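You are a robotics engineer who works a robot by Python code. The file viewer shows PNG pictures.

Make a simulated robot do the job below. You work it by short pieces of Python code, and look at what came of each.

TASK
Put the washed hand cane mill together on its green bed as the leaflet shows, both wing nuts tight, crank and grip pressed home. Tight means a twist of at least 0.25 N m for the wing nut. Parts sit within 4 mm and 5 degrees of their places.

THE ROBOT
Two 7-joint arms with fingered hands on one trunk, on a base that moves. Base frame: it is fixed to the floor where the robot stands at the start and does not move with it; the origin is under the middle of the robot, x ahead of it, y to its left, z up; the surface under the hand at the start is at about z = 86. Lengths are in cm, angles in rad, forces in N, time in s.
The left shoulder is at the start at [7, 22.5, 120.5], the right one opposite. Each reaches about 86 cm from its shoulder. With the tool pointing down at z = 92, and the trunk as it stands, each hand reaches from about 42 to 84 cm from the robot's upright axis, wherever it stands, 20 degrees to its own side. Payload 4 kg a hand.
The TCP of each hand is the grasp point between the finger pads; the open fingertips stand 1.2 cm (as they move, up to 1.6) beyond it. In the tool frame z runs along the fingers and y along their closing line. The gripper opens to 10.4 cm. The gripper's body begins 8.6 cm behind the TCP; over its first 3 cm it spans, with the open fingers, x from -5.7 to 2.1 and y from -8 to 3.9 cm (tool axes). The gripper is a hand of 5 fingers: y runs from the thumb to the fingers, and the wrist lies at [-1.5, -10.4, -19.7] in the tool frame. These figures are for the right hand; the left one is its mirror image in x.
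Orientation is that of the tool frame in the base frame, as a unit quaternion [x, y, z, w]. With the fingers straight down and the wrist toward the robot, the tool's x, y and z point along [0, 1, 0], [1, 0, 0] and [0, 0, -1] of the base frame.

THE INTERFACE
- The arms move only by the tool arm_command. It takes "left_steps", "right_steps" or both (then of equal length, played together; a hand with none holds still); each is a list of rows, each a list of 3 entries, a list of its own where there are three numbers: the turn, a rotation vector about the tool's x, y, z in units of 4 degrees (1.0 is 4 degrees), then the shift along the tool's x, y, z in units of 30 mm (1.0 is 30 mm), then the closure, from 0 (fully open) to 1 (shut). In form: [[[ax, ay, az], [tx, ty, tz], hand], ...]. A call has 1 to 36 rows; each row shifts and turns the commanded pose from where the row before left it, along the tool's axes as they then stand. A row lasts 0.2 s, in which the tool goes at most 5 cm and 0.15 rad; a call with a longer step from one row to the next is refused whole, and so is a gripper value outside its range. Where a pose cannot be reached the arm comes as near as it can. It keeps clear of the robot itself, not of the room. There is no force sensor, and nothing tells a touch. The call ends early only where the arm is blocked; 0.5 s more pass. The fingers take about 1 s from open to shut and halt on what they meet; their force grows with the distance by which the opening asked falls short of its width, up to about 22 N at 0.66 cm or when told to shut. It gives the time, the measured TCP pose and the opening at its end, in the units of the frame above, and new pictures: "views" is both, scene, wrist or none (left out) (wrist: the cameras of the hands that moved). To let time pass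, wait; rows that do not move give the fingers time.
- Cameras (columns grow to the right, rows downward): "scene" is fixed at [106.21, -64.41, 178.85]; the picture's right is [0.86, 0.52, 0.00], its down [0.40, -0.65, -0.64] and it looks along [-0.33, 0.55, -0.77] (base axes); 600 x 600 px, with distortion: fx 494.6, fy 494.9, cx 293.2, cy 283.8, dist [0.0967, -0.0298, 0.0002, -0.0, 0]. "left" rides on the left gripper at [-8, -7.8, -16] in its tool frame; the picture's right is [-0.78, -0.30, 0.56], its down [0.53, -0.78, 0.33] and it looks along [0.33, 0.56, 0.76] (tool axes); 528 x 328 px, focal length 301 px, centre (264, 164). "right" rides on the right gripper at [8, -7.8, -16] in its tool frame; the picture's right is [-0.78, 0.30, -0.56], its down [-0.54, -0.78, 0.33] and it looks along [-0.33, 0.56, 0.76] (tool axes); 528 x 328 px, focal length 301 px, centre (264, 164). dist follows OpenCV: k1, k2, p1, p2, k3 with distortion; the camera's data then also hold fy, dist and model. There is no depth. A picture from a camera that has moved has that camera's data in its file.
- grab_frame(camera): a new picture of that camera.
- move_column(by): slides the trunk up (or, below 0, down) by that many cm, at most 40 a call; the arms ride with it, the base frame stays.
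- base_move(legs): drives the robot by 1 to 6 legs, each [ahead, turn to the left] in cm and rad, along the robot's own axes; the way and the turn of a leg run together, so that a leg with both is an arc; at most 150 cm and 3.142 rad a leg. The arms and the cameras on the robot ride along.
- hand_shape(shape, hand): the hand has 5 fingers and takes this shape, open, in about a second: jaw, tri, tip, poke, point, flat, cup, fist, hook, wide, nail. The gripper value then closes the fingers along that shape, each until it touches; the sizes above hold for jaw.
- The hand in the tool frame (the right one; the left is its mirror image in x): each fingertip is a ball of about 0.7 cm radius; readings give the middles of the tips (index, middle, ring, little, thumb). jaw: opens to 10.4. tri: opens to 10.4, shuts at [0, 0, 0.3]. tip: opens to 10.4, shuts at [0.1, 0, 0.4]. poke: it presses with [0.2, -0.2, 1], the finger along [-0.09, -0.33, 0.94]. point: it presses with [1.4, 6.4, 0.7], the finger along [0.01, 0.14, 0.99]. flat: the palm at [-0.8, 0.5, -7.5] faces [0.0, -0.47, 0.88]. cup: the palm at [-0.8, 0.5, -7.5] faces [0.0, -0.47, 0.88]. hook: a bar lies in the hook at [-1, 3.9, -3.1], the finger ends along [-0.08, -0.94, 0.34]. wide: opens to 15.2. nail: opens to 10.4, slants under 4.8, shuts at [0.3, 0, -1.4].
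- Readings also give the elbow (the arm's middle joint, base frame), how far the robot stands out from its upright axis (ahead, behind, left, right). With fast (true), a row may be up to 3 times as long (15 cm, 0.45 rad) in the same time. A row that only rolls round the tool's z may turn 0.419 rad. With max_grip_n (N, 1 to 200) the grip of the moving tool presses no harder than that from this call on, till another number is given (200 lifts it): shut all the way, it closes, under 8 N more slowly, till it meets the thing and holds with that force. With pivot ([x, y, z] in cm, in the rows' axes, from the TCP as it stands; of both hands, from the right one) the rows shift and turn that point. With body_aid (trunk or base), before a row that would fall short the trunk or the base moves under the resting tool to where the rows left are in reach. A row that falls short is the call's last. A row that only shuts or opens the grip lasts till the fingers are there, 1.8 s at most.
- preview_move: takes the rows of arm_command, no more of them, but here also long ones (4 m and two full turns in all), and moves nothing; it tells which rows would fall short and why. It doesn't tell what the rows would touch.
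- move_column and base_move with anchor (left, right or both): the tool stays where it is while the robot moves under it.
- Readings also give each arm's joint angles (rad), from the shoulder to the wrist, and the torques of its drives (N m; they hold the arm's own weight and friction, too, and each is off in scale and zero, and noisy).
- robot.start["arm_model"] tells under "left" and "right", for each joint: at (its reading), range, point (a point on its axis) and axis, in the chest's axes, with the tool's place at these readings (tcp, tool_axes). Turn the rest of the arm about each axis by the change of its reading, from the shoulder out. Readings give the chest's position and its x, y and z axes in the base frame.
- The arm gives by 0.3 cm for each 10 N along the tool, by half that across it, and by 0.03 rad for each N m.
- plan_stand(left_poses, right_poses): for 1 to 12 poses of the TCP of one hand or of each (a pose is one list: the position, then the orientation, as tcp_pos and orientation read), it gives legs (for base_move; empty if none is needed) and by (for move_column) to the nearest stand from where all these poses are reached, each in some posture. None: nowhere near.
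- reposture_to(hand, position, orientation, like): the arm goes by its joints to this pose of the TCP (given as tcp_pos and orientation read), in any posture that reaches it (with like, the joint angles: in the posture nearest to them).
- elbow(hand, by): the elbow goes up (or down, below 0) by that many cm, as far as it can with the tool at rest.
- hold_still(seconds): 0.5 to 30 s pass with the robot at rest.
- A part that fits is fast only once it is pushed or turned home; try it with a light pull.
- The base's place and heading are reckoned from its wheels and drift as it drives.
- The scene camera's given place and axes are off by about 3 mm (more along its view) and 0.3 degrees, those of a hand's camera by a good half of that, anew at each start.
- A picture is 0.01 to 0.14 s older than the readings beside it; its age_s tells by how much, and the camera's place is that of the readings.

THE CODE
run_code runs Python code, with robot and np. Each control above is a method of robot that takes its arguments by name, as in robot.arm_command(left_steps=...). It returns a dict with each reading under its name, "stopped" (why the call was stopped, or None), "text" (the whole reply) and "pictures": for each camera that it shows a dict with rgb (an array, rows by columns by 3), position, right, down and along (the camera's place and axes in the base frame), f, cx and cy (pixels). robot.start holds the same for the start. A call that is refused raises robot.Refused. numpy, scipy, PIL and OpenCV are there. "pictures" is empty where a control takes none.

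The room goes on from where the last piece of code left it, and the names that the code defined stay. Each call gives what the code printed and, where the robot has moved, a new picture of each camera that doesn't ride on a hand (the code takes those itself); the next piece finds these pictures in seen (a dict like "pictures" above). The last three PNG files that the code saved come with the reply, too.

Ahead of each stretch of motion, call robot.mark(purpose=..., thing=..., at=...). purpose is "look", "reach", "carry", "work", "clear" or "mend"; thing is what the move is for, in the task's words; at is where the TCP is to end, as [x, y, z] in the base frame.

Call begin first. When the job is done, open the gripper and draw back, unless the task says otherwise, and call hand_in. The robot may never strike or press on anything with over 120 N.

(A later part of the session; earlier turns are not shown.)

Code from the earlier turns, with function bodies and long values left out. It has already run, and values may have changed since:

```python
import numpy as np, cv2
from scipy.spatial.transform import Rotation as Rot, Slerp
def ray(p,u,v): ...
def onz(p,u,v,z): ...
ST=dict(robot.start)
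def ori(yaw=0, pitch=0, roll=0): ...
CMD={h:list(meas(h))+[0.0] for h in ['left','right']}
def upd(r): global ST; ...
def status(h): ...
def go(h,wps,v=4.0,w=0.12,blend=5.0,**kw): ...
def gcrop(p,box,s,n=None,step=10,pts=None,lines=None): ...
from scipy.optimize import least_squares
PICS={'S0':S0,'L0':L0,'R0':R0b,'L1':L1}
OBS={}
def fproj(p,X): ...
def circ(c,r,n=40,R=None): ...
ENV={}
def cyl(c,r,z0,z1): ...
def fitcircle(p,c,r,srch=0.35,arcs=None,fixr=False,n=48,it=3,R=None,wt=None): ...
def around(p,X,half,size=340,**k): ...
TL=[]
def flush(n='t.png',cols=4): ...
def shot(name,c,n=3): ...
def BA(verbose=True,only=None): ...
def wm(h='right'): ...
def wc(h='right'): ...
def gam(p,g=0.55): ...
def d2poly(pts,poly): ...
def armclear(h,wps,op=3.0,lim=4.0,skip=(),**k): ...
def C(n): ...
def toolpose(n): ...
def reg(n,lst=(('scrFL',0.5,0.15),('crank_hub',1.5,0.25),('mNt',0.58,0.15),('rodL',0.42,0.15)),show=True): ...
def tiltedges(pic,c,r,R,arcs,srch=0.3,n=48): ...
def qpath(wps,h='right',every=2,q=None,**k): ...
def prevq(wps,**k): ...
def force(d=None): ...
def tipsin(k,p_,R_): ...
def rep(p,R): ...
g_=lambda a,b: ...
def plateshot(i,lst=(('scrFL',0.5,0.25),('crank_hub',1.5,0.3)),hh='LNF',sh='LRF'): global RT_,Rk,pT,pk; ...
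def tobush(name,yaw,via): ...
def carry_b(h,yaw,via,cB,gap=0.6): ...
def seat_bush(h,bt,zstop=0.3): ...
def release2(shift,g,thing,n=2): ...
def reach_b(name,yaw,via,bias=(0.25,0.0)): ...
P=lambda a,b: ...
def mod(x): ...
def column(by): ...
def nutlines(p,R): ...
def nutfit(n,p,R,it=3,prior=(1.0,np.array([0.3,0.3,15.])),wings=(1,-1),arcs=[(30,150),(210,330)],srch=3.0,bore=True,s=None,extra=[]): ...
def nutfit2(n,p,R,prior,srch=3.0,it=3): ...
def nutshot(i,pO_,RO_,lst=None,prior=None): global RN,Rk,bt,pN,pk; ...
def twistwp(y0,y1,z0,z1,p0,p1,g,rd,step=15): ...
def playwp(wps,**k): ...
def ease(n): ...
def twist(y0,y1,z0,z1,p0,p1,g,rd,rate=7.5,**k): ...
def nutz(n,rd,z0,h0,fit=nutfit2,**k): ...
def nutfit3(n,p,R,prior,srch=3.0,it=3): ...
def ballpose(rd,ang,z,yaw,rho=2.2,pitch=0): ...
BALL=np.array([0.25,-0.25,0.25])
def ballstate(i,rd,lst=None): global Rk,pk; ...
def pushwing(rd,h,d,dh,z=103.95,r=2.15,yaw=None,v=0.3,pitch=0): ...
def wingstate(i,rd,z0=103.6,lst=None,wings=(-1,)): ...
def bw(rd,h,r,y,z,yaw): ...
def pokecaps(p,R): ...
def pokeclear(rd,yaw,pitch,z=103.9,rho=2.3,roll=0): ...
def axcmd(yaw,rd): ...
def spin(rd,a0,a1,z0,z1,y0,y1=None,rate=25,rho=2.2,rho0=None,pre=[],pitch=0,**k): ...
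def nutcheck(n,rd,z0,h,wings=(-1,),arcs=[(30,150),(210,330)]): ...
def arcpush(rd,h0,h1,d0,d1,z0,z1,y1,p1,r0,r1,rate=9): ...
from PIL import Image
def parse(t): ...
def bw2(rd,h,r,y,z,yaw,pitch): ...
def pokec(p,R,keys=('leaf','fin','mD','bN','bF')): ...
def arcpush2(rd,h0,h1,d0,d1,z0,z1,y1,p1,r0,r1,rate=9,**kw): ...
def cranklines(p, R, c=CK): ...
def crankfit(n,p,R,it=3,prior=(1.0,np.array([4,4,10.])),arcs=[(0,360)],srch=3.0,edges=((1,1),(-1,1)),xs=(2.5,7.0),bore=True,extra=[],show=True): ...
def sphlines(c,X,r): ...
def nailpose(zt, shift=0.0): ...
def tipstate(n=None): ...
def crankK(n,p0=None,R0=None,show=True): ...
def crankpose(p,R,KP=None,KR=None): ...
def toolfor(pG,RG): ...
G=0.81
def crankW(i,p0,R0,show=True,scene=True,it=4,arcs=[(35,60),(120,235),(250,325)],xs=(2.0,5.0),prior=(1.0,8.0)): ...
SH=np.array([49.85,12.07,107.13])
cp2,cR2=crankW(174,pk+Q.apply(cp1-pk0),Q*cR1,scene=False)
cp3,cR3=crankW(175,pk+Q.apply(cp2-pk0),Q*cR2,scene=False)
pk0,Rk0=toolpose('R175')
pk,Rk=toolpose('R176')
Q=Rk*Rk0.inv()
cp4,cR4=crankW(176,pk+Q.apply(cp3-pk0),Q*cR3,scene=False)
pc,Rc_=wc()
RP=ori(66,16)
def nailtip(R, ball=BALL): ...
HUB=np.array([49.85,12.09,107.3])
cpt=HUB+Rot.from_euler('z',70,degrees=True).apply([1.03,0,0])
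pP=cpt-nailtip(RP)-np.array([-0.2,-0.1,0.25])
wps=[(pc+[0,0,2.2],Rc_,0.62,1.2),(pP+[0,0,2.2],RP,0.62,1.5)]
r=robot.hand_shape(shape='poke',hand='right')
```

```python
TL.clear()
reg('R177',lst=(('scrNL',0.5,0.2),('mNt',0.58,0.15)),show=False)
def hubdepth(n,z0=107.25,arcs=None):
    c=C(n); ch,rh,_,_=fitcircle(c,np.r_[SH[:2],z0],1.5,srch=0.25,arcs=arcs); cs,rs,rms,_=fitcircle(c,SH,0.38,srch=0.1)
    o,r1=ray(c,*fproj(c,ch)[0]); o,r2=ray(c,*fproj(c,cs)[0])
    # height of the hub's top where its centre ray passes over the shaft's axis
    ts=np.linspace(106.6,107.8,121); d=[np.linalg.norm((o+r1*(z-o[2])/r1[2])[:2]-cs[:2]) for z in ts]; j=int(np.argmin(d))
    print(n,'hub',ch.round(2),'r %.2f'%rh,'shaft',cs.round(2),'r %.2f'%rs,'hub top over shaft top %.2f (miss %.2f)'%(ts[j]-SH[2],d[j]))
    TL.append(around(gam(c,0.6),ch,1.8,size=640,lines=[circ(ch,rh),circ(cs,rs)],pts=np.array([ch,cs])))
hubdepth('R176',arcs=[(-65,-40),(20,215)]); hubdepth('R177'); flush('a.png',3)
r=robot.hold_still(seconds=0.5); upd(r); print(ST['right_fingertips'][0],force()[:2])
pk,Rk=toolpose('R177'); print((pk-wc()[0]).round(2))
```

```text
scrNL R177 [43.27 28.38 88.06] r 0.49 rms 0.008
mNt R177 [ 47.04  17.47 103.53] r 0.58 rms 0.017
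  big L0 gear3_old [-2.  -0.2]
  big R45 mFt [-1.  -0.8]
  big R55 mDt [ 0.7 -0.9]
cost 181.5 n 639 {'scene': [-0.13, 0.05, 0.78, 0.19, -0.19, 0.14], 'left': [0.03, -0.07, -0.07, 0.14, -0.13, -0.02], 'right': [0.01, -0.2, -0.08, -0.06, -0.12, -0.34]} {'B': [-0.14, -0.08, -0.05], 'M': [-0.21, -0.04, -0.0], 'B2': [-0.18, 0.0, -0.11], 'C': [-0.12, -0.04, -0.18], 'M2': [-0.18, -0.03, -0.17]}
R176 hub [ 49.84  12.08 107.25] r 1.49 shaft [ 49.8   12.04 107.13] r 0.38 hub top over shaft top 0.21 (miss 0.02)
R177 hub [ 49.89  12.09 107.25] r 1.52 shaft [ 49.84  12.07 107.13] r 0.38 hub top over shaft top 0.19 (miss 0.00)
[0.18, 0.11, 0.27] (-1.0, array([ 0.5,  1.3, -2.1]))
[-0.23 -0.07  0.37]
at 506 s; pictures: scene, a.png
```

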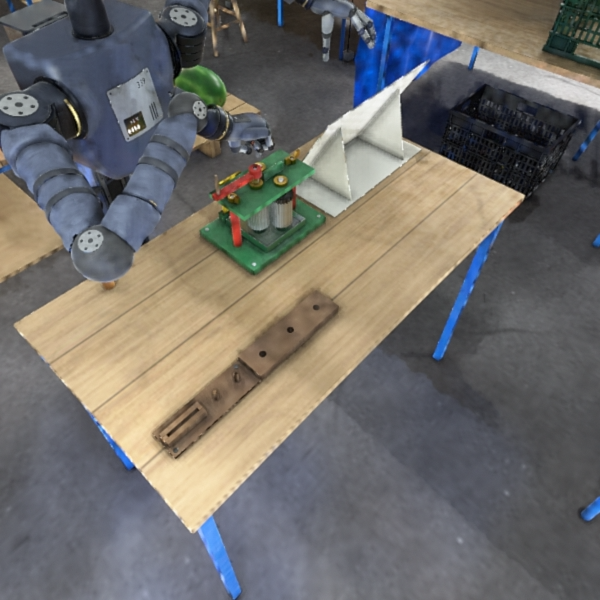

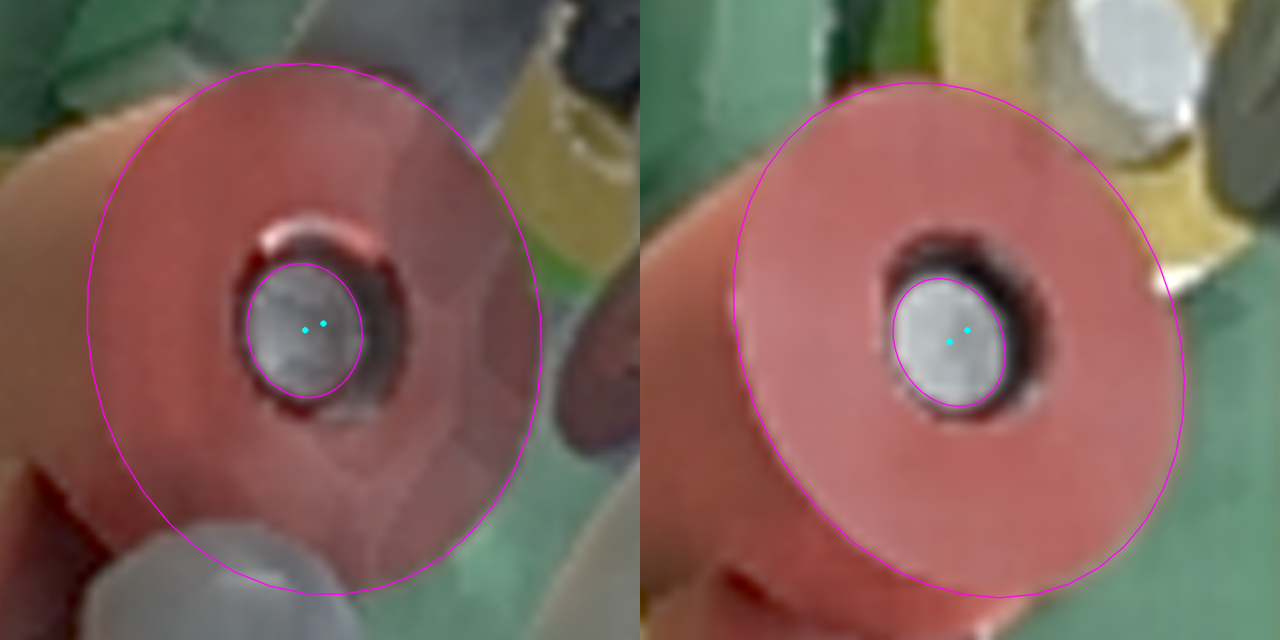

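```python
HUB=np.array([49.87,12.08,107.33]); cpt=HUB+Rot.from_euler('z',70,degrees=True).apply([1.0,0,0]); err=np.array([-0.23,-0.07,0.3])
pP=cpt-nailtip(RP,ball=[0.2,-0.05,0.27])-err; print(pP)
def pressstate():
    p,R=wm()[:2]; T=np.array(ST['right_fingertips'][0]); f=force(); print('  nail rel hub',(p+nailtip(R,T)-HUB).round(2),'tip',T,'F',f[0],f[1]); return f[1][2]
robot.mark(purpose='work',thing='crank',at=[float(x) for x in pP-[0,0,0.2]])
go('right',[(pP+[0,0,0.4],RP,0.0,1.0),(pP-[0,0,0.8],RP,0.0,0.4)],v=1.0,blend=0.2,max_grip_n=200); pressstate()
shot('R178','right',n=2); TL.clear(); TL.append(around(gam(C('R178'),0.6),HUB,2.6,size=640,lines=[circ(HUB,1.5),circ(SH,0.38)])); flush('a.png')
```

```text
[ 50.47112653  12.73710577 108.29342207]
t=507.8 right tcp [ 50.44  12.59 108.31] err [-0.19 -0.29  0.82] rot err [ 0.5 -0.1  0.8] w 0.01
  nail rel hub [ 0.35  0.76 -0.28] tip [ 0.24 -0.04  0.27] F -11.1 [  0.3  -0.8 -10.6]
at 508 s; pictures: scene, a.png
```

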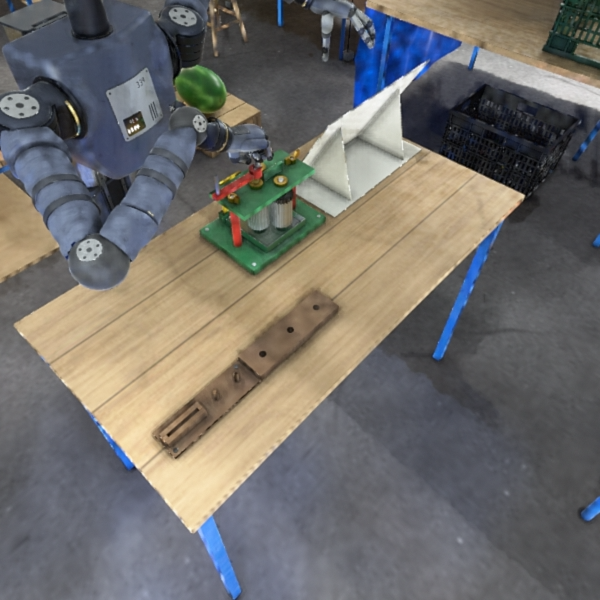

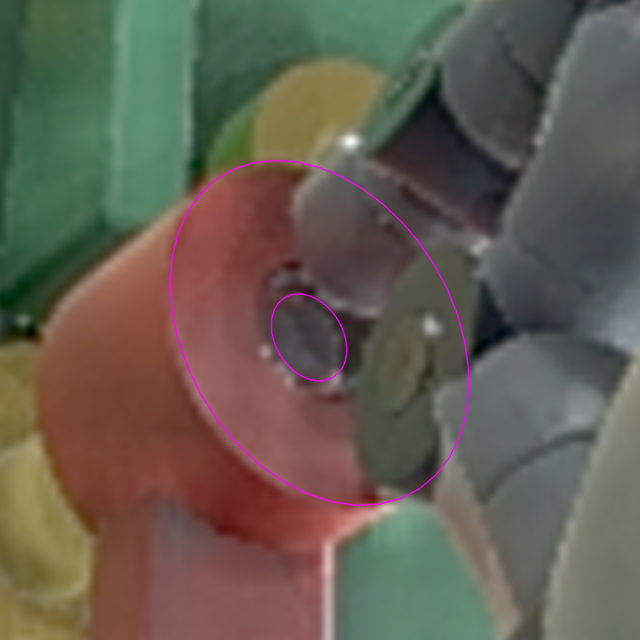

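```python
fw=np.array([0.35,0.94,0])
TL.clear()
for i,(dz,df) in enumerate([(1.45,0.2),(2.05,0.35)]):
    go('right',[(pP-[0,0,dz]+fw*df,RP,0.0)],v=0.4); f=pressstate()
    n='R%d'%(179+i); shot(n,'right',n=2); TL.append(around(gam(C(n),0.6),HUB,2.6,size=640,lines=[circ(HUB,1.5),circ(SH,0.38),circ(HUB-[0,0,2],1.5)]))
    print(onz(C(n),*fproj(C(n),HUB)[0],107.33).round(2))
    if abs(ST['right_fingertips'][0][1])>0.7: break
flush('a.png')
```

```text
t=508.4 right tcp [ 50.51  12.76 108.25] err [-0.19 -0.31  1.41] rot err [ 1.  -0.5  0.6] w 0.01
  nail rel hub [ 0.45  0.88 -0.38] tip [ 0.2 -0.1  0.3] F -22.0 [ -0.8   1.7 -23.1]
[ 49.87  12.08 107.33]
t=509.1 right tcp [ 50.61  12.93 108.18] err [-0.14 -0.28  1.94] rot err [ 1.4 -0.7  0.7] w 0.01
  nail rel hub [ 0.36  0.94 -0.39] tip [ 0.33 -0.26  0.19] F -30.2 [ -0.1   3.4 -32.6]
[ 49.87  12.08 107.33]
at 509 s; pictures: scene, a.png
```

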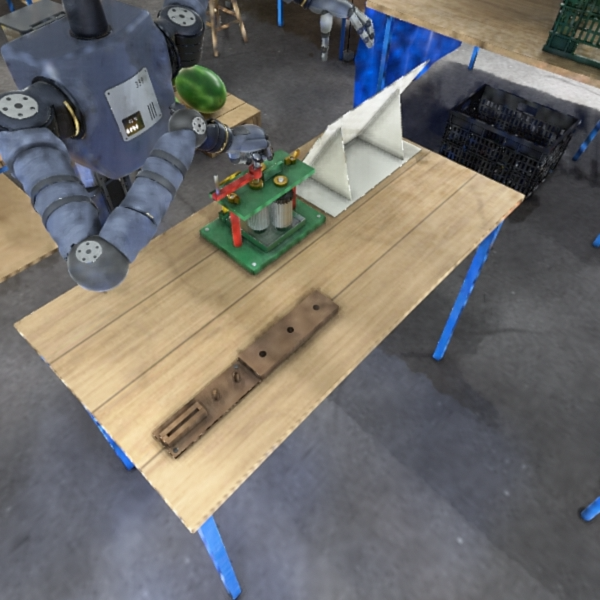

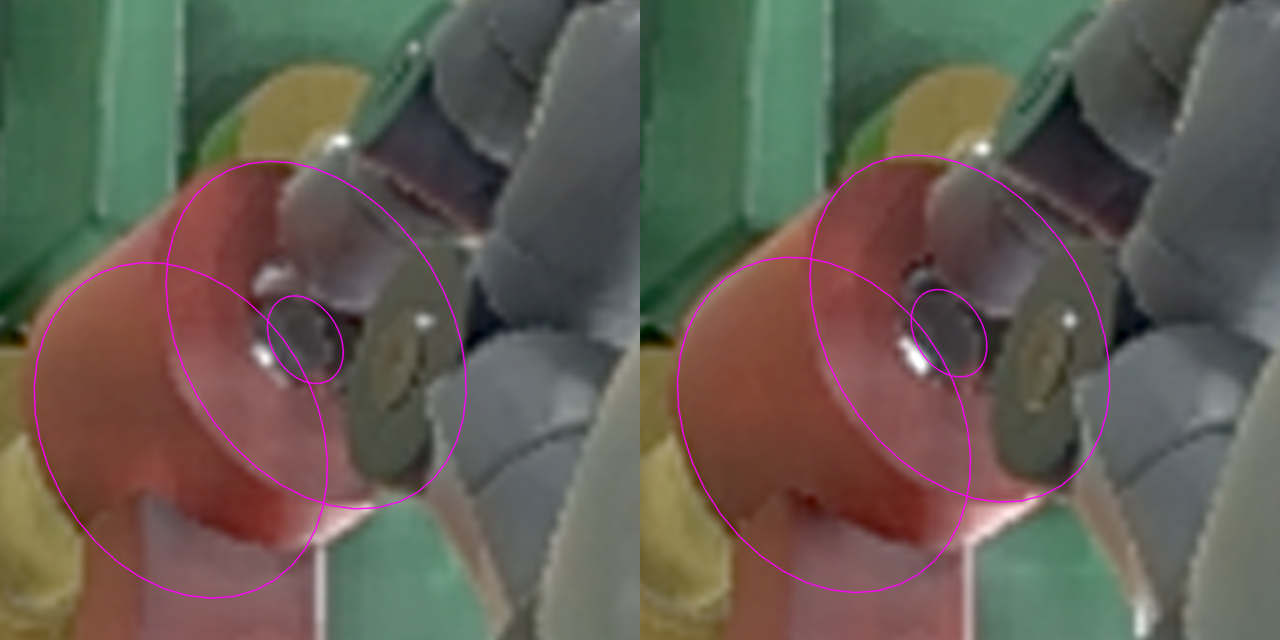

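```python
TL.clear()
for n in ['R178','R179','R180']: reg(n,lst=(('scrNL',0.5,0.25),('mNt',0.58,0.2)),show=False)
def hubz(n,arcs=[(115,260)],z0=107.3,ax=None):
    ax=np.array([49.85,12.07]) if ax is None else ax
    pts=tiltedges(n,np.r_[ax,z0],1.5,Rot.identity(),arcs,srch=0.2); c=C(n)
    f=lambda x:d2poly(pts,fproj(c,circ(np.r_[ax,x[0]],1.5,120)))
    s=least_squares(f,[z0+0.01],loss='soft_l1',f_scale=0.3); print(n,'hub top z %.2f rms %.2f'%(s.x[0],np.sqrt((s.fun**2).mean())))
    TL.append(around(gam(c,0.6),np.r_[ax,z0-0.6],2.8,size=480,lines=[circ(np.r_[ax,s.x[0]],1.5),circ(SH,0.38),circ(np.r_[ax,s.x[0]-2],1.5)]))
for n in ['R177','R178','R179','R180']: hubz(n)
for n in ['R103','R119','R127','R136']:
    c=C(n); cs,rs,_,_=fitcircle(c,SH,0.38,srch=0.2)
    TL.append(around(gam(c,0.7),cs-[0,0,1.3],1.7,size=480,lines=[circ(cs,0.38),circ(cs-[0,0,2.0],0.48)])); print(n,cs.round(2))
flush('a.png',4)
```

```text
scrNL R178 [43.35 28.35 88.04] r 0.49 rms 0.010
mNt R178 [ 47.1   17.51 103.51] r 0.57 rms 0.010
  big L0 gear3_old [-2.  -0.2]
  big R45 mFt [-1.  -0.8]
  big R55 mDt [ 0.7 -0.9]
cost 182.5 n 643 {'scene': [-0.13, 0.06, 0.78, 0.19, -0.19, 0.14], 'left': [0.03, -0.07, -0.07, 0.14, -0.12, -0.02], 'right': [0.01, -0.2, -0.08, -0.06, -0.12, -0.34]} {'B': [-0.14, -0.08, -0.05], 'M': [-0.21, -0.04, -0.0], 'B2': [-0.18, 0.0, -0.11], 'C': [-0.12, -0.04, -0.18], 'M2': [-0.18, -0.03, -0.17]}
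scrNL R179 [43.38 28.32 88.04] r 0.50 rms 0.010
mNt R179 [ 47.1   17.49 103.51] r 0.55 rms 0.013
  big L0 gear3_old [-2.  -0.2]
  big R45 mFt [-1.  -0.8]
  big R55 mDt [ 0.7 -0.9]
cost 184.0 n 647 {'scene': [-0.14, 0.06, 0.78, 0.19, -0.19, 0.14], 'left': [0.04, -0.07, -0.06, 0.14, -0.12, -0.02], 'right': [0.01, -0.2, -0.08, -0.06, -0.11, -0.34]} {'B': [-0.14, -0.08, -0.05], 'M': [-0.21, -0.03, -0.0], 'B2': [-0.18, 0.0, -0.11], 'C': [-0.12, -0.04, -0.18], 'M2': [-0.18, -0.03, -0.17]}
scrNL R180 [43.38 28.24 88.04] r 0.48 rms 0.007
mNt R180 [ 47.12  17.44 103.5 ] r 0.55 rms 0.014
  big L0 gear3_old [-2.  -0.2]
  big R45 mFt [-1.  -0.8]
  big R55 mDt [ 0.7 -0.9]
cost 185.0 n 651 {'scene': [-0.14, 0.06, 0.79, 0.19, -0.2, 0.14], 'left': [0.04, -0.07, -0.06, 0.14, -0.12, -0.03], 'right': [0.01, -0.19, -0.07, -0.06, -0.11, -0.35]} {'B': [-0.14, -0.08, -0.05], 'M': [-0.21, -0.03, -0.0], 'B2': [-0.18, 0.0, -0.11], 'C': [-0.12, -0.03, -0.18], 'M2': [-0.18, -0.03, -0.17]}
R177 hub top z 107.29 rms 0.74
R178 hub top z 107.31 rms 0.71
R179 hub top z 107.30 rms 0.57
R180 hub top z 107.34 rms 0.70
R103 [ 49.78  12.06 107.13]
R119 [ 49.89  11.98 107.13]
R127 [ 49.75  11.94 107.13]
R136 [ 49.8   12.15 107.13]
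at 509 s; pictures: a.png
```

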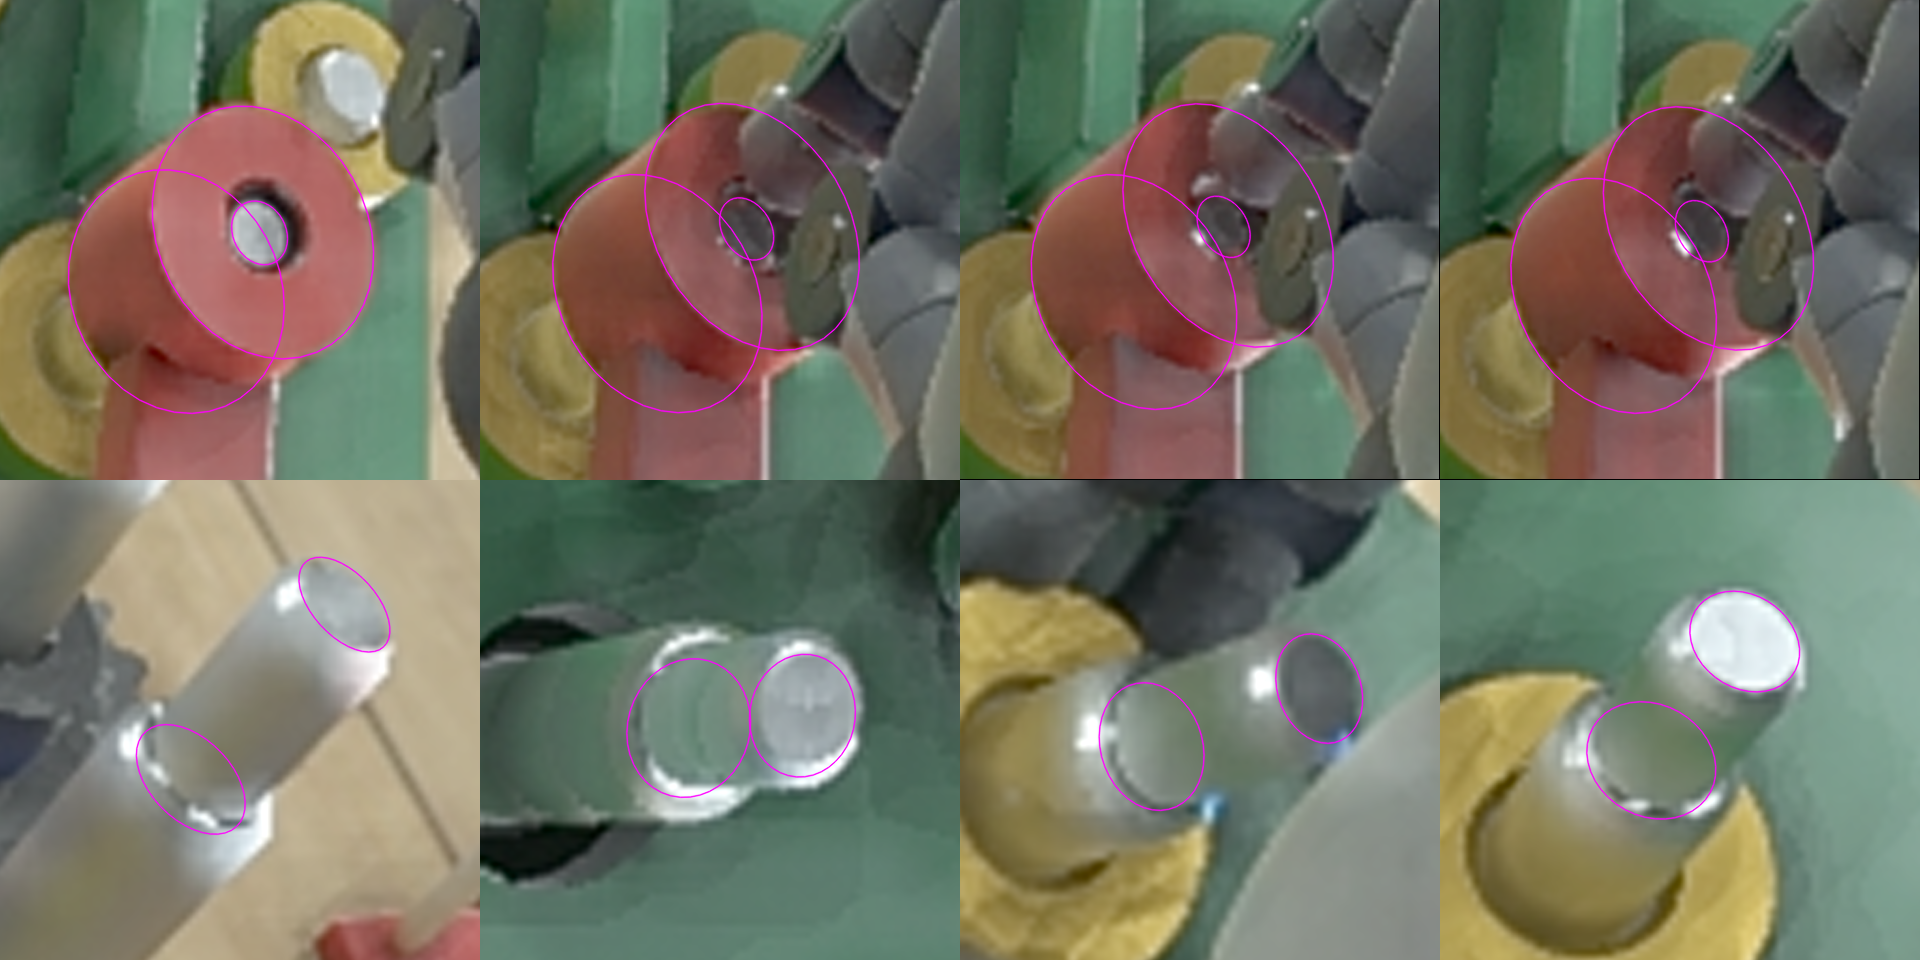

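```python
shot('S180','scene')
go('right',[(pP-[0,0,2.6]+fw*0.5,RP,0.0)],v=0.4); f=pressstate()
shot('R181','right',n=2)
robot.mark(purpose='clear',thing='crank',at=[float(x) for x in pP+[0,0,2.4]])
go('right',[(pP+[0,0,0.0],RP,0.0,0.9),(pP+[0,0,2.4],RP,0.0,1.5)],v=1.5,blend=0.3)
shot('R182','right'); shot('S182','scene')
for n in ['R181','R182']: reg(n,lst=(('scrNL',0.5,0.25),('mNt',0.58,0.2)),show=False)
TL.clear(); hubz('R181'); hubz('R182'); hubdepth('R182'); TL.clear()
CK0p=np.array([49.85,12.07,107.31]); CK0R=Rot.from_euler('z',-102.5,degrees=True)
for n in ['S176','S177','S180','S182']:
    TL.append(gcrop(gam(C(n),0.7),(205,160,265,205),10.6,step=10,lines=cranklines(CK0p,CK0R)))
for n in ['R177','R182']:
    TL.append(gcrop(gam(C(n),0.7),(160,220,280,328),4.4,step=20,lines=cranklines(CK0p,CK0R)))
flush('a.png',3)
```

```text
t=510.0 right tcp [ 50.61  12.96 108.17] err [-0.19 -0.38  2.48] rot err [ 1.7 -0.7  0.7] w 0.01
  nail rel hub [ 0.36  0.98 -0.4 ] tip [ 0.33 -0.26  0.19] F -38.3 [ -0.7   3.4 -40.7]
t=511.7 right tcp [ 50.56  12.83 110.99] err [-0.06 -0.04  0.3 ] rot err [0.  0.2 0.7] w 0.01
scrNL R181 [43.21 28.2  88.02] r 0.48 rms 0.013
mNt R181 [ 46.92  17.32 103.49] r 0.56 rms 0.014
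  big L0 gear3_old [-2.  -0.2]
  big R45 mFt [-1.  -0.8]
  big R55 mDt [ 0.7 -0.9]
cost 191.0 n 655 {'scene': [-0.14, 0.08, 0.81, 0.19, -0.2, 0.14], 'left': [0.06, -0.07, -0.04, 0.15, -0.12, -0.03], 'right': [-0.0, -0.18, -0.04, -0.07, -0.1, -0.35]} {'B': [-0.14, -0.07, -0.05], 'M': [-0.22, -0.03, -0.0], 'B2': [-0.18, 0.01, -0.11], 'C': [-0.12, -0.03, -0.18], 'M2': [-0.18, -0.02, -0.17]}
scrNL R182 [43.41 28.38 88.  ] r 0.49 rms 0.009
mNt R182 [ 47.17  17.48 103.46] r 0.58 rms 0.010
  big L0 gear3_old [-2.  -0.2]
  big R45 mFt [-1.  -0.8]
  big R55 mDt [ 0.7 -0.9]
cost 192.4 n 659 {'scene': [-0.15, 0.08, 0.81, 0.19, -0.2, 0.14], 'left': [0.06, -0.07, -0.03, 0.15, -0.12, -0.03], 'right': [-0.0, -0.18, -0.04, -0.07, -0.1, -0.35]} {'B': [-0.14, -0.07, -0.05], 'M': [-0.22, -0.03, -0.0], 'B2': [-0.18, 0.01, -0.11], 'C': [-0.12, -0.03, -0.18], 'M2': [-0.18, -0.02, -0.17]}
R181 hub top z 107.24 rms 1.30
R182 hub top z 107.26 rms 0.65
R182 hub [ 49.86  12.07 107.25] r 1.50 shaft [ 49.8   12.05 107.13] r 0.37 hub top over shaft top 0.19 (miss 0.01)
at 512 s; pictures: scene, a.png
```

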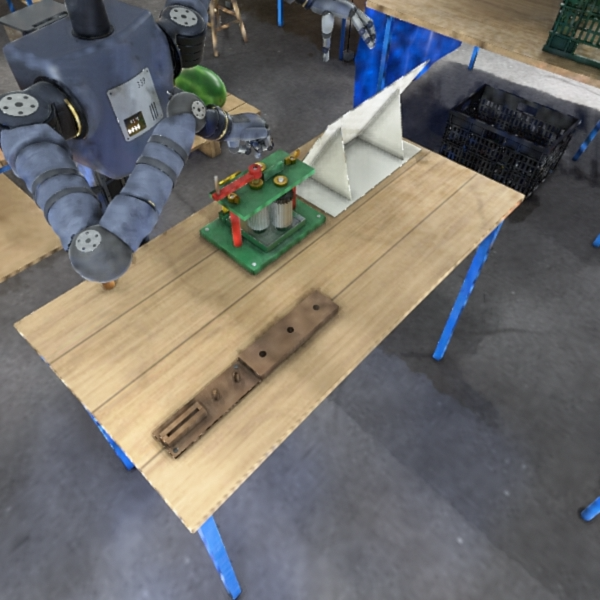

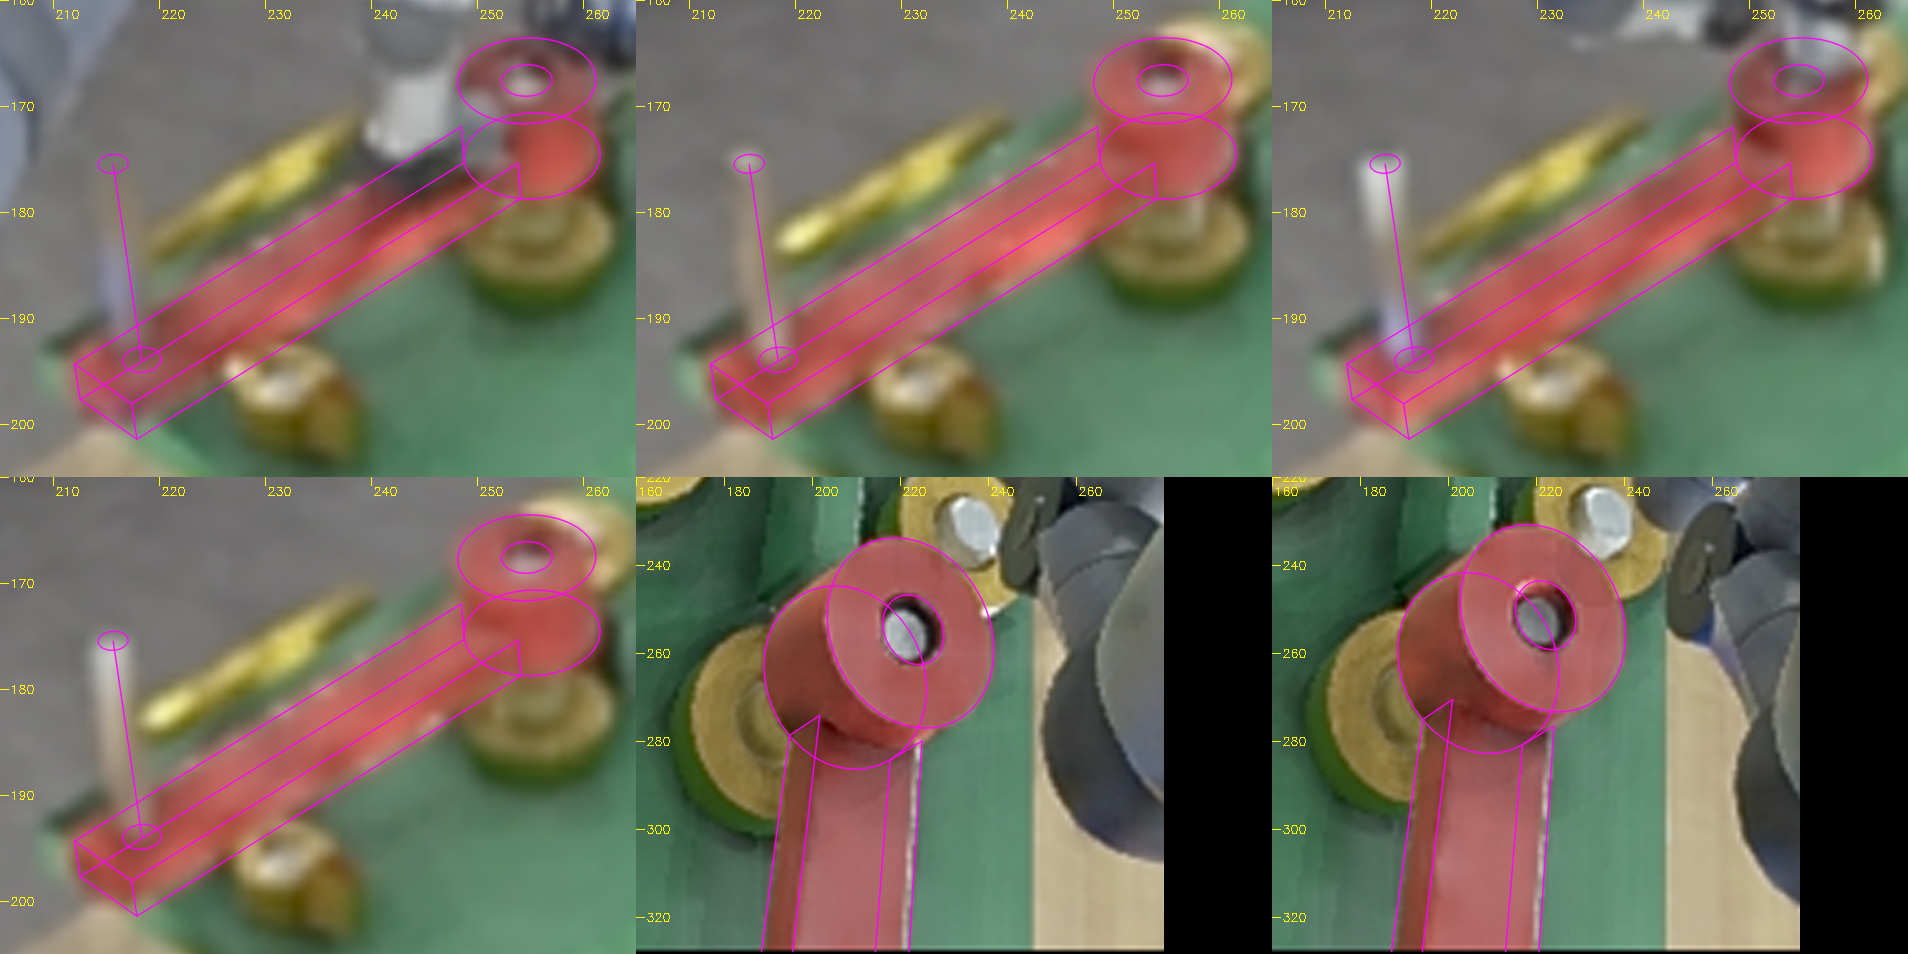

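```python
for k in ('scrNL','mNt'):
    for n in ('R178','R179','R180','R181'): OBS[k].pop(n,None)
BA(only=['zz'])
Xg=np.array([28.2,-20.8,89.0]); lst=[]
for n,p in PICS.items():
    if p.get('cam') in('right','left'):
        try: c=C(n)
        except: continue
        d=(Xg-c['position'])@c['along']
        if d<5: continue
        uv=fproj(c,Xg)[0]
        if 5<uv[0]<523 and 5<uv[1]<323: lst.append((round(float(d),1),n))
lst.sort(); print(lst); TL.clear()
for d,n in lst[:6]:
    im=around(gam(C(n),0.8),Xg,7,size=480,lines=[circ(Xg+[0,0,3],1.3),circ(Xg-[0,0,3],1.3)]); cv2.putText(im,n,(4,16),0,0.55,(255,255,0),1); TL.append(im)
for n in ['S0','S176']: TL.append(around(gam(C(n),0.8),Xg+[0,0,2],9,size=480,lines=[circ(Xg+[0,0,3],1.3),circ(Xg-[0,0,3],1.3)]))
flush('a.png',4)
```

```text
big L0 gear3_old [-2.  -0.2]
  big R45 mFt [-1.  -0.8]
  big R55 mDt [ 0.7 -0.9]
cost 183.3 n 643 {'scene': [-0.13, 0.06, 0.79, 0.19, -0.19, 0.14], 'left': [0.04, -0.07, -0.06, 0.14, -0.12, -0.02], 'right': [0.01, -0.2, -0.07, -0.06, -0.11, -0.34]} {'B': [-0.14, -0.08, -0.05], 'M': [-0.21, -0.04, -0.0], 'B2': [-0.18, 0.0, -0.11], 'C': [-0.12, -0.04, -0.18], 'M2': [-0.18, -0.03, -0.17]}
[]
at 512 s; pictures: a.png
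```

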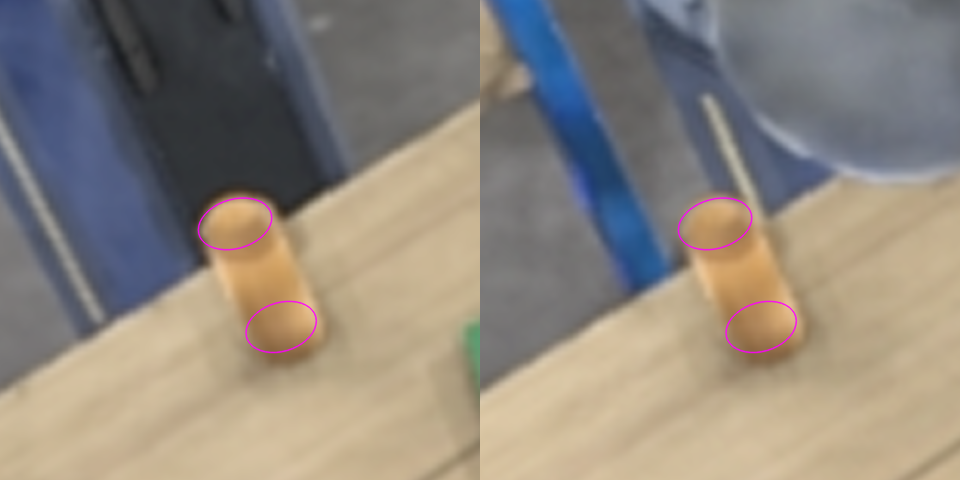

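```python
ims=[PICS[n]['rgb'].astype(float) for n in ['S161','S163','S164','S165','S167','S168','S169','S170','S171','S172']]
PICS['SG']=dict(PICS['S172']); PICS['SG']['rgb']=np.mean(ims,0).astype(np.uint8)
c=C('SG'); GB=np.array([28.45,-20.85,85.95]); GR,GH=1.45,6.1
def griplines(b,R=None,r=None,h=None):
    R=R or Rot.identity(); r=r or GR; h=h or GH
    return [circ(b,r,R=R),circ(b+R.apply([0,0,h]),r,R=R)]
Image.fromarray(around(gam(c,0.8),GB+[0,0,3],5,size=800,lines=griplines(GB))).save('a.png')
pc,Rc_=wc()
for up in (12,16,20):
    for yaw in (30,60,90,110):
        R=ori(yaw,0); d=np.array([0,0,-up])
        w=[(pc+[0,0,18]+d,Rc_,0.0),(np.array([48,-14,118.])+d,ori((66+yaw)/2,5),0.0),(np.r_[GB[:2],97.]+d,R,0.0),(np.r_[GB[:2],90.7]+d,R,0.0)]
        w2=[(np.array([47.4,1.15,117.5])+d,R,0.0),(np.array([47.4,1.15,111])+d,R,0.0)]
        print(up,yaw,prevq(w)[:120],'|',prevq(w2)[:100])
```

```text
12 30 right hand would fall short: row 8, 9, 10, 11, 12, 13, 14, 15, 16, 17, 18 (row 8: joint 4 at its end (1 is at the should | right hand would fall short: row 7 (row 7: joint 4 at its end (1 is at the shoulder); short by 2.1 c
12 60 right hand would fall short: row 11, 12, 13, 14, 15, 16, 17, 18 (row 11: joint 4 at its end (1 is at the shoulder); shor | ok
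12 90 right hand would fall short: row 14 (row 14: joint 4 at its end (1 is at the shoulder); short by 1.0 cm and 0.0 rad; ano | ok
12 110 ok | ok
16 30 right hand would fall short: row 6, 7, 8, 9, 10, 11, 12, 13, 14, 15, 16, 17 (row 6: joint 4 at its end (1 is at the shou | right hand would fall short: row 7 (row 7: joint 4 at its end (1 is at the shoulder); short by 1.9 c
16 60 right hand would fall short: row 11, 12, 13, 14, 15, 16 (row 11: joint 4 at its end (1 is at the shoulder); short by 2.9 | ok
16 90 ok | ok
16 110 ok | ok
20 30 right hand would fall short: row 6, 7, 9, 10, 11, 12, 13, 14, 15, 16 (row 6: joint 4 at its end (1 is at the shoulder);  | ok
20 60 ok | ok
20 90 ok | ok
20 110 ok | ok
at 512 s; pictures: scene, a.png
```

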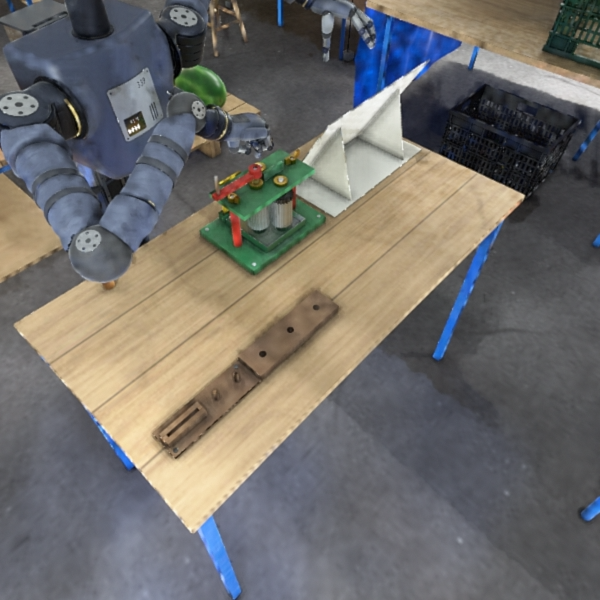

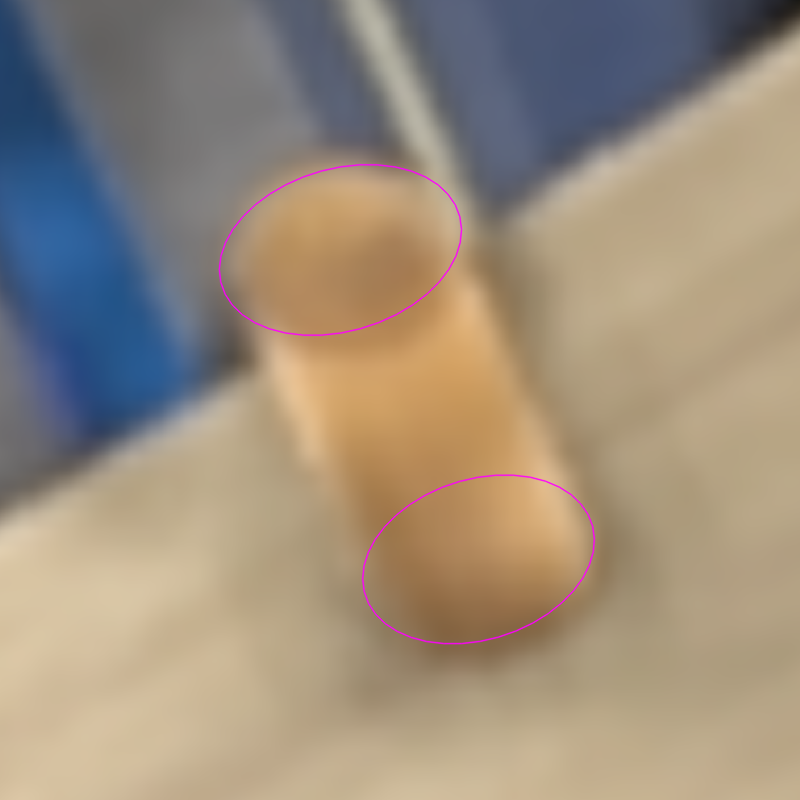

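```python
GB=np.array([28.5,-20.9,85.95]); GR,GH=1.4,6.4
ENV['crankpin']=cyl(CK0p+CK0R.apply([11.18,0,0]),0.4,106.3,111.3)
ENV['crank']=np.concatenate([cyl(CK0p,1.5,105.3,107.3)]+[CK0p+CK0R.apply([[x,y,-1.05] for x in np.arange(2,12.3,0.7) for y in (-0.9,0.9)])])
ENV['grip']=cyl(GB,1.4,86,92.35)
robot.mark(purpose='reach',thing='wooden grip',at=[28.5,-20.9,91.3])
r=robot.move_column(by=16,anchor='right'); upd(r); CMD['left'][0]=CMD['left'][0]+[0,0,16]
print(r['stopped'],status('right'),status('left'),ST['chest position'],ST['right_joint angles'])
RW=ori(102,0); pc,Rc_=wc()
wps=[(np.array([56,5,112.5]),ori(78,10),0.0),(np.array([50,-12,107.5]),ori(92,4),0.0),(np.array([33,-20.5,99]),RW,0.0),(GB+[0,0,GH+3.2],RW,0.0)]
print(prevq(wps)); qpath(wps,every=3); armclear('right',wps)
```

```text
None right tcp [ 50.6   12.74 110.83] err [-0.02 -0.13  0.14] rot err [0.1 0.2 0.7] w 0.01 left tcp [ 52.49  51.76 134.67] err [-0.05  0.03  0.1 ] rot err [-0.  -0.   0.1] w 10.35 [13.23, 4.51, 139.69] [1.012, 0.529, -1.47, 2.196, 0.611, -0.871, 0.588]
ok
[ 53.  10. 111.] [ 1.13  0.61 -1.51  2.15  0.84 -0.77  0.42] [ 46. -35. 128.]
[ 54.   0. 111.] [ 1.32  0.85 -1.63  2.08  1.51 -0.66 -0.29] [ 43. -41. 134.]
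[ 50. -10. 108.] [ 1.26  1.12 -1.65  2.12  1.78 -0.75 -0.82] [ 35. -47. 135.]
[ 42. -16. 103.] [ 1.13  1.35 -1.74  2.25  1.73 -0.73 -1.08] [ 28. -50. 135.]
[ 33. -20.  99.] [ 0.97  1.51 -1.89  2.31  1.61 -0.61 -1.32] [ 23. -51. 137.]
[ 28. -21.  96.] [ 0.87  1.51 -1.98  2.29  1.5  -0.47 -1.35] [ 22. -51. 137.]
clearance {'mD': (2.6, 'thumb', [51.0, 12.0, 111.0]), 'crank': (2.1, 'thumb', [51.0, 12.0, 111.0]), 'grip': (2.3, 'thumb', [28.0, -21.0, 96.0])} | joint margin 0.20 end q [ 0.87  1.51 -1.98  2.29  1.5  -0.47 -1.35] elbow [ 22. -51. 137.]
at 515 s; pictures: scene
```

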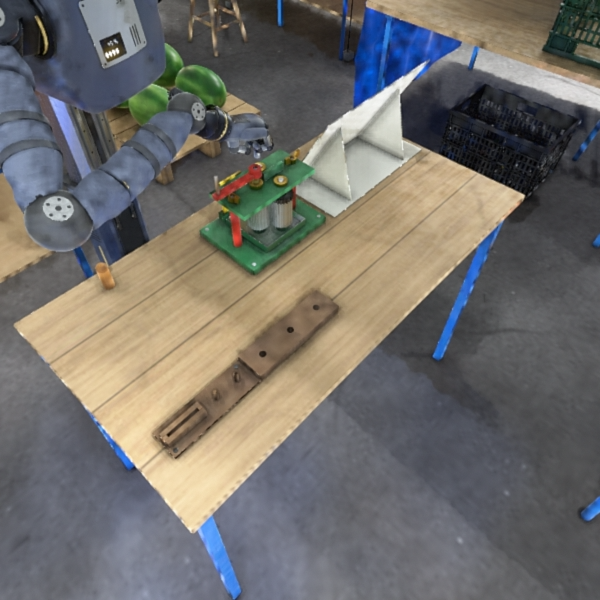

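```python
go('right',wps,v=4,w=0.13)
r=robot.hand_shape(shape='tri',hand='right'); upd(r); CMD['right'][2]=0.0; print(ST['right_joint angles'])
shot('R183','right'); shot('S183','scene')
Image.fromarray(gcrop(C('R183'),(0,0,528,328),3,step=50,lines=griplines(GB))).save('b.png')
```

```text
t=518.4 right tcp [ 28.93 -21.27  95.79] err [ 0.17 -0.44  0.24] rot err [-0.1 -0.1  0.3] w 0.01
[0.733, 1.524, -1.836, 2.286, 1.522, -0.492, -1.374]
at 522 s; pictures: scene, b.png
```

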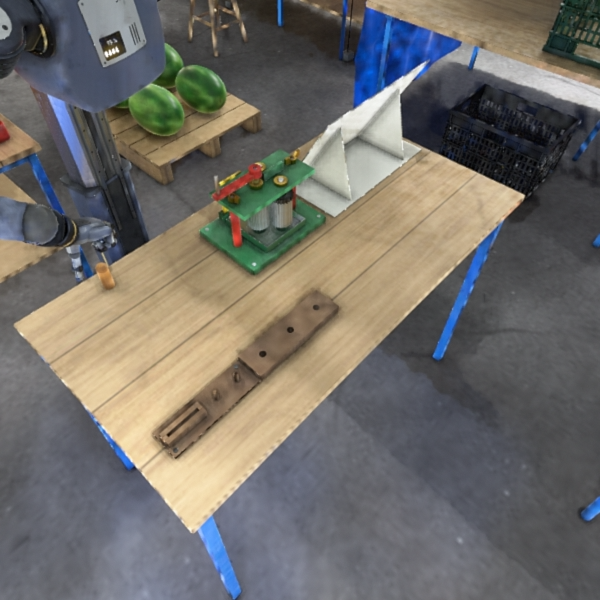

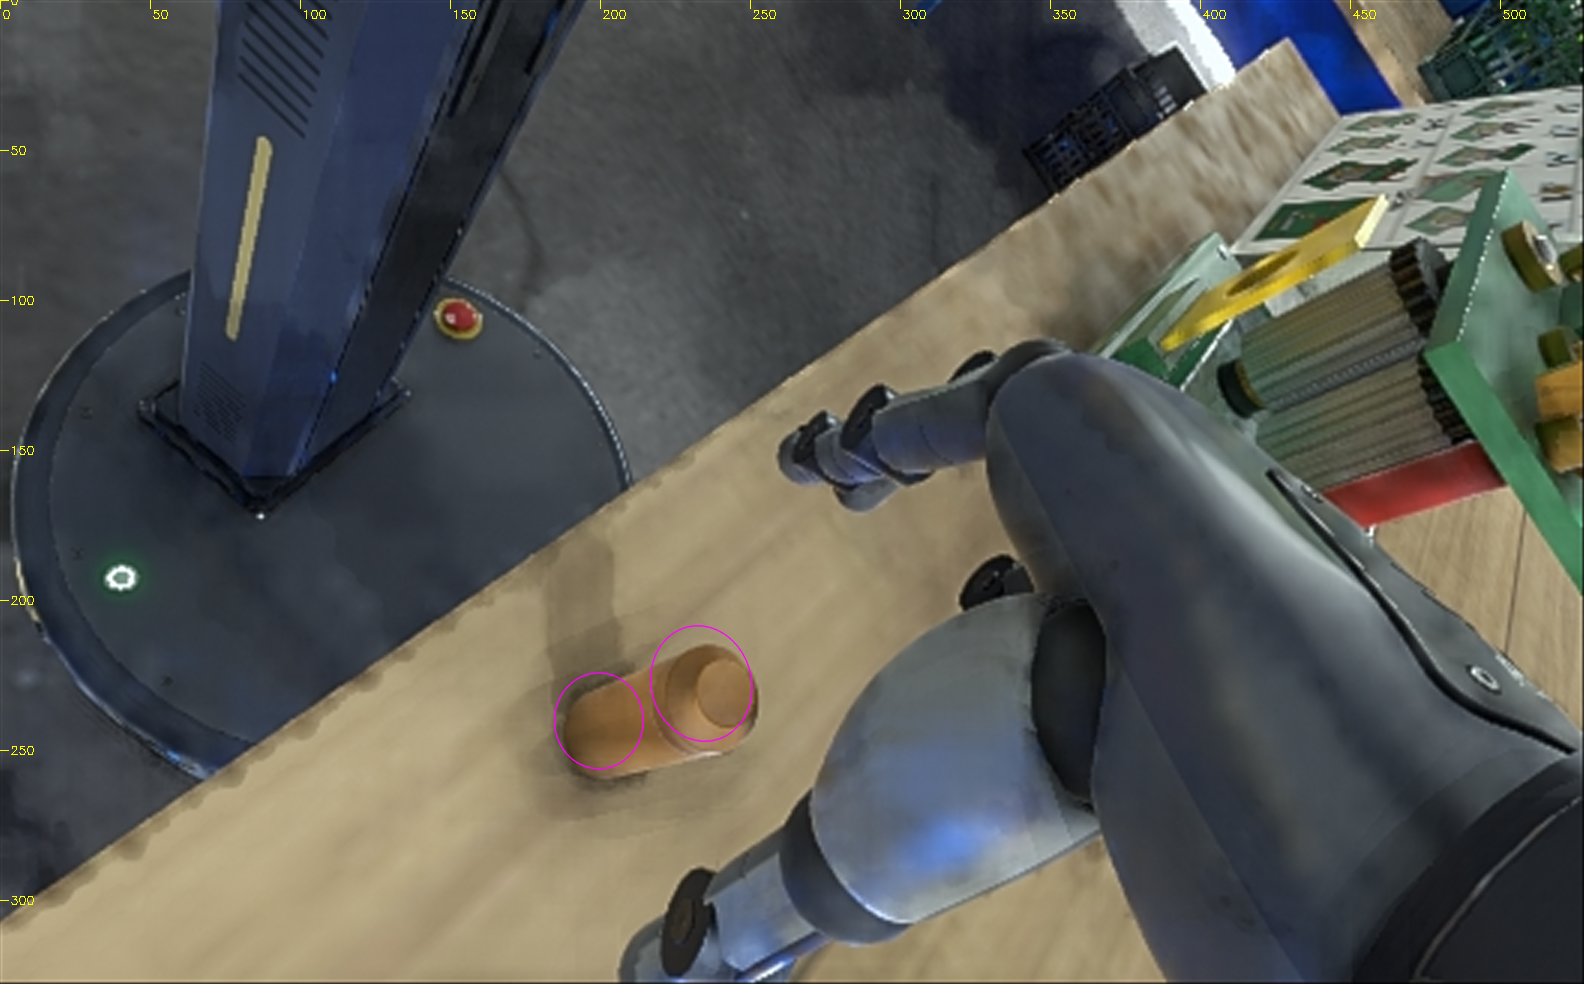

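```python
TL.clear()
TL.append(gcrop(gam(C('R183'),0.8),(175,200,265,275),10,step=10))
c=C('R183')
cb,rb,_,_=fitcircle(c,onz(c,203.5,242.5,85.95),1.35,srch=0.25,arcs=[(140,310)]); print(cb.round(2),rb)
# top face: centre ray over the base's axis
ct,rt,_,_=fitcircle(c,onz(c,242,231,92.6),0.8,srch=0.15); o,r1=ray(c,*fproj(c,ct)[0]); ts=np.linspace(91,94,301); d=[np.linalg.norm((o+r1*(z-o[2])/r1[2])[:2]-cb[:2]) for z in ts]; j=int(np.argmin(d)); print('top z',ts[j],d[j],rt)
zt=ts[j]
TL.append(gcrop(gam(C('R183'),0.8),(175,200,265,275),10,step=10,lines=[circ(cb,rb),circ(np.r_[cb[:2],zt],rt),circ(np.r_[cb[:2],zt-0.5],1.27),circ(np.r_[cb[:2],zt-1.3],rb)]))
flush('a.png',2)
```

```text
[ 28.86 -21.1   85.95] 1.3045588180370755
top z 93.24 0.03475614871077193 0.8599900041201998
at 522 s; pictures: a.png
```

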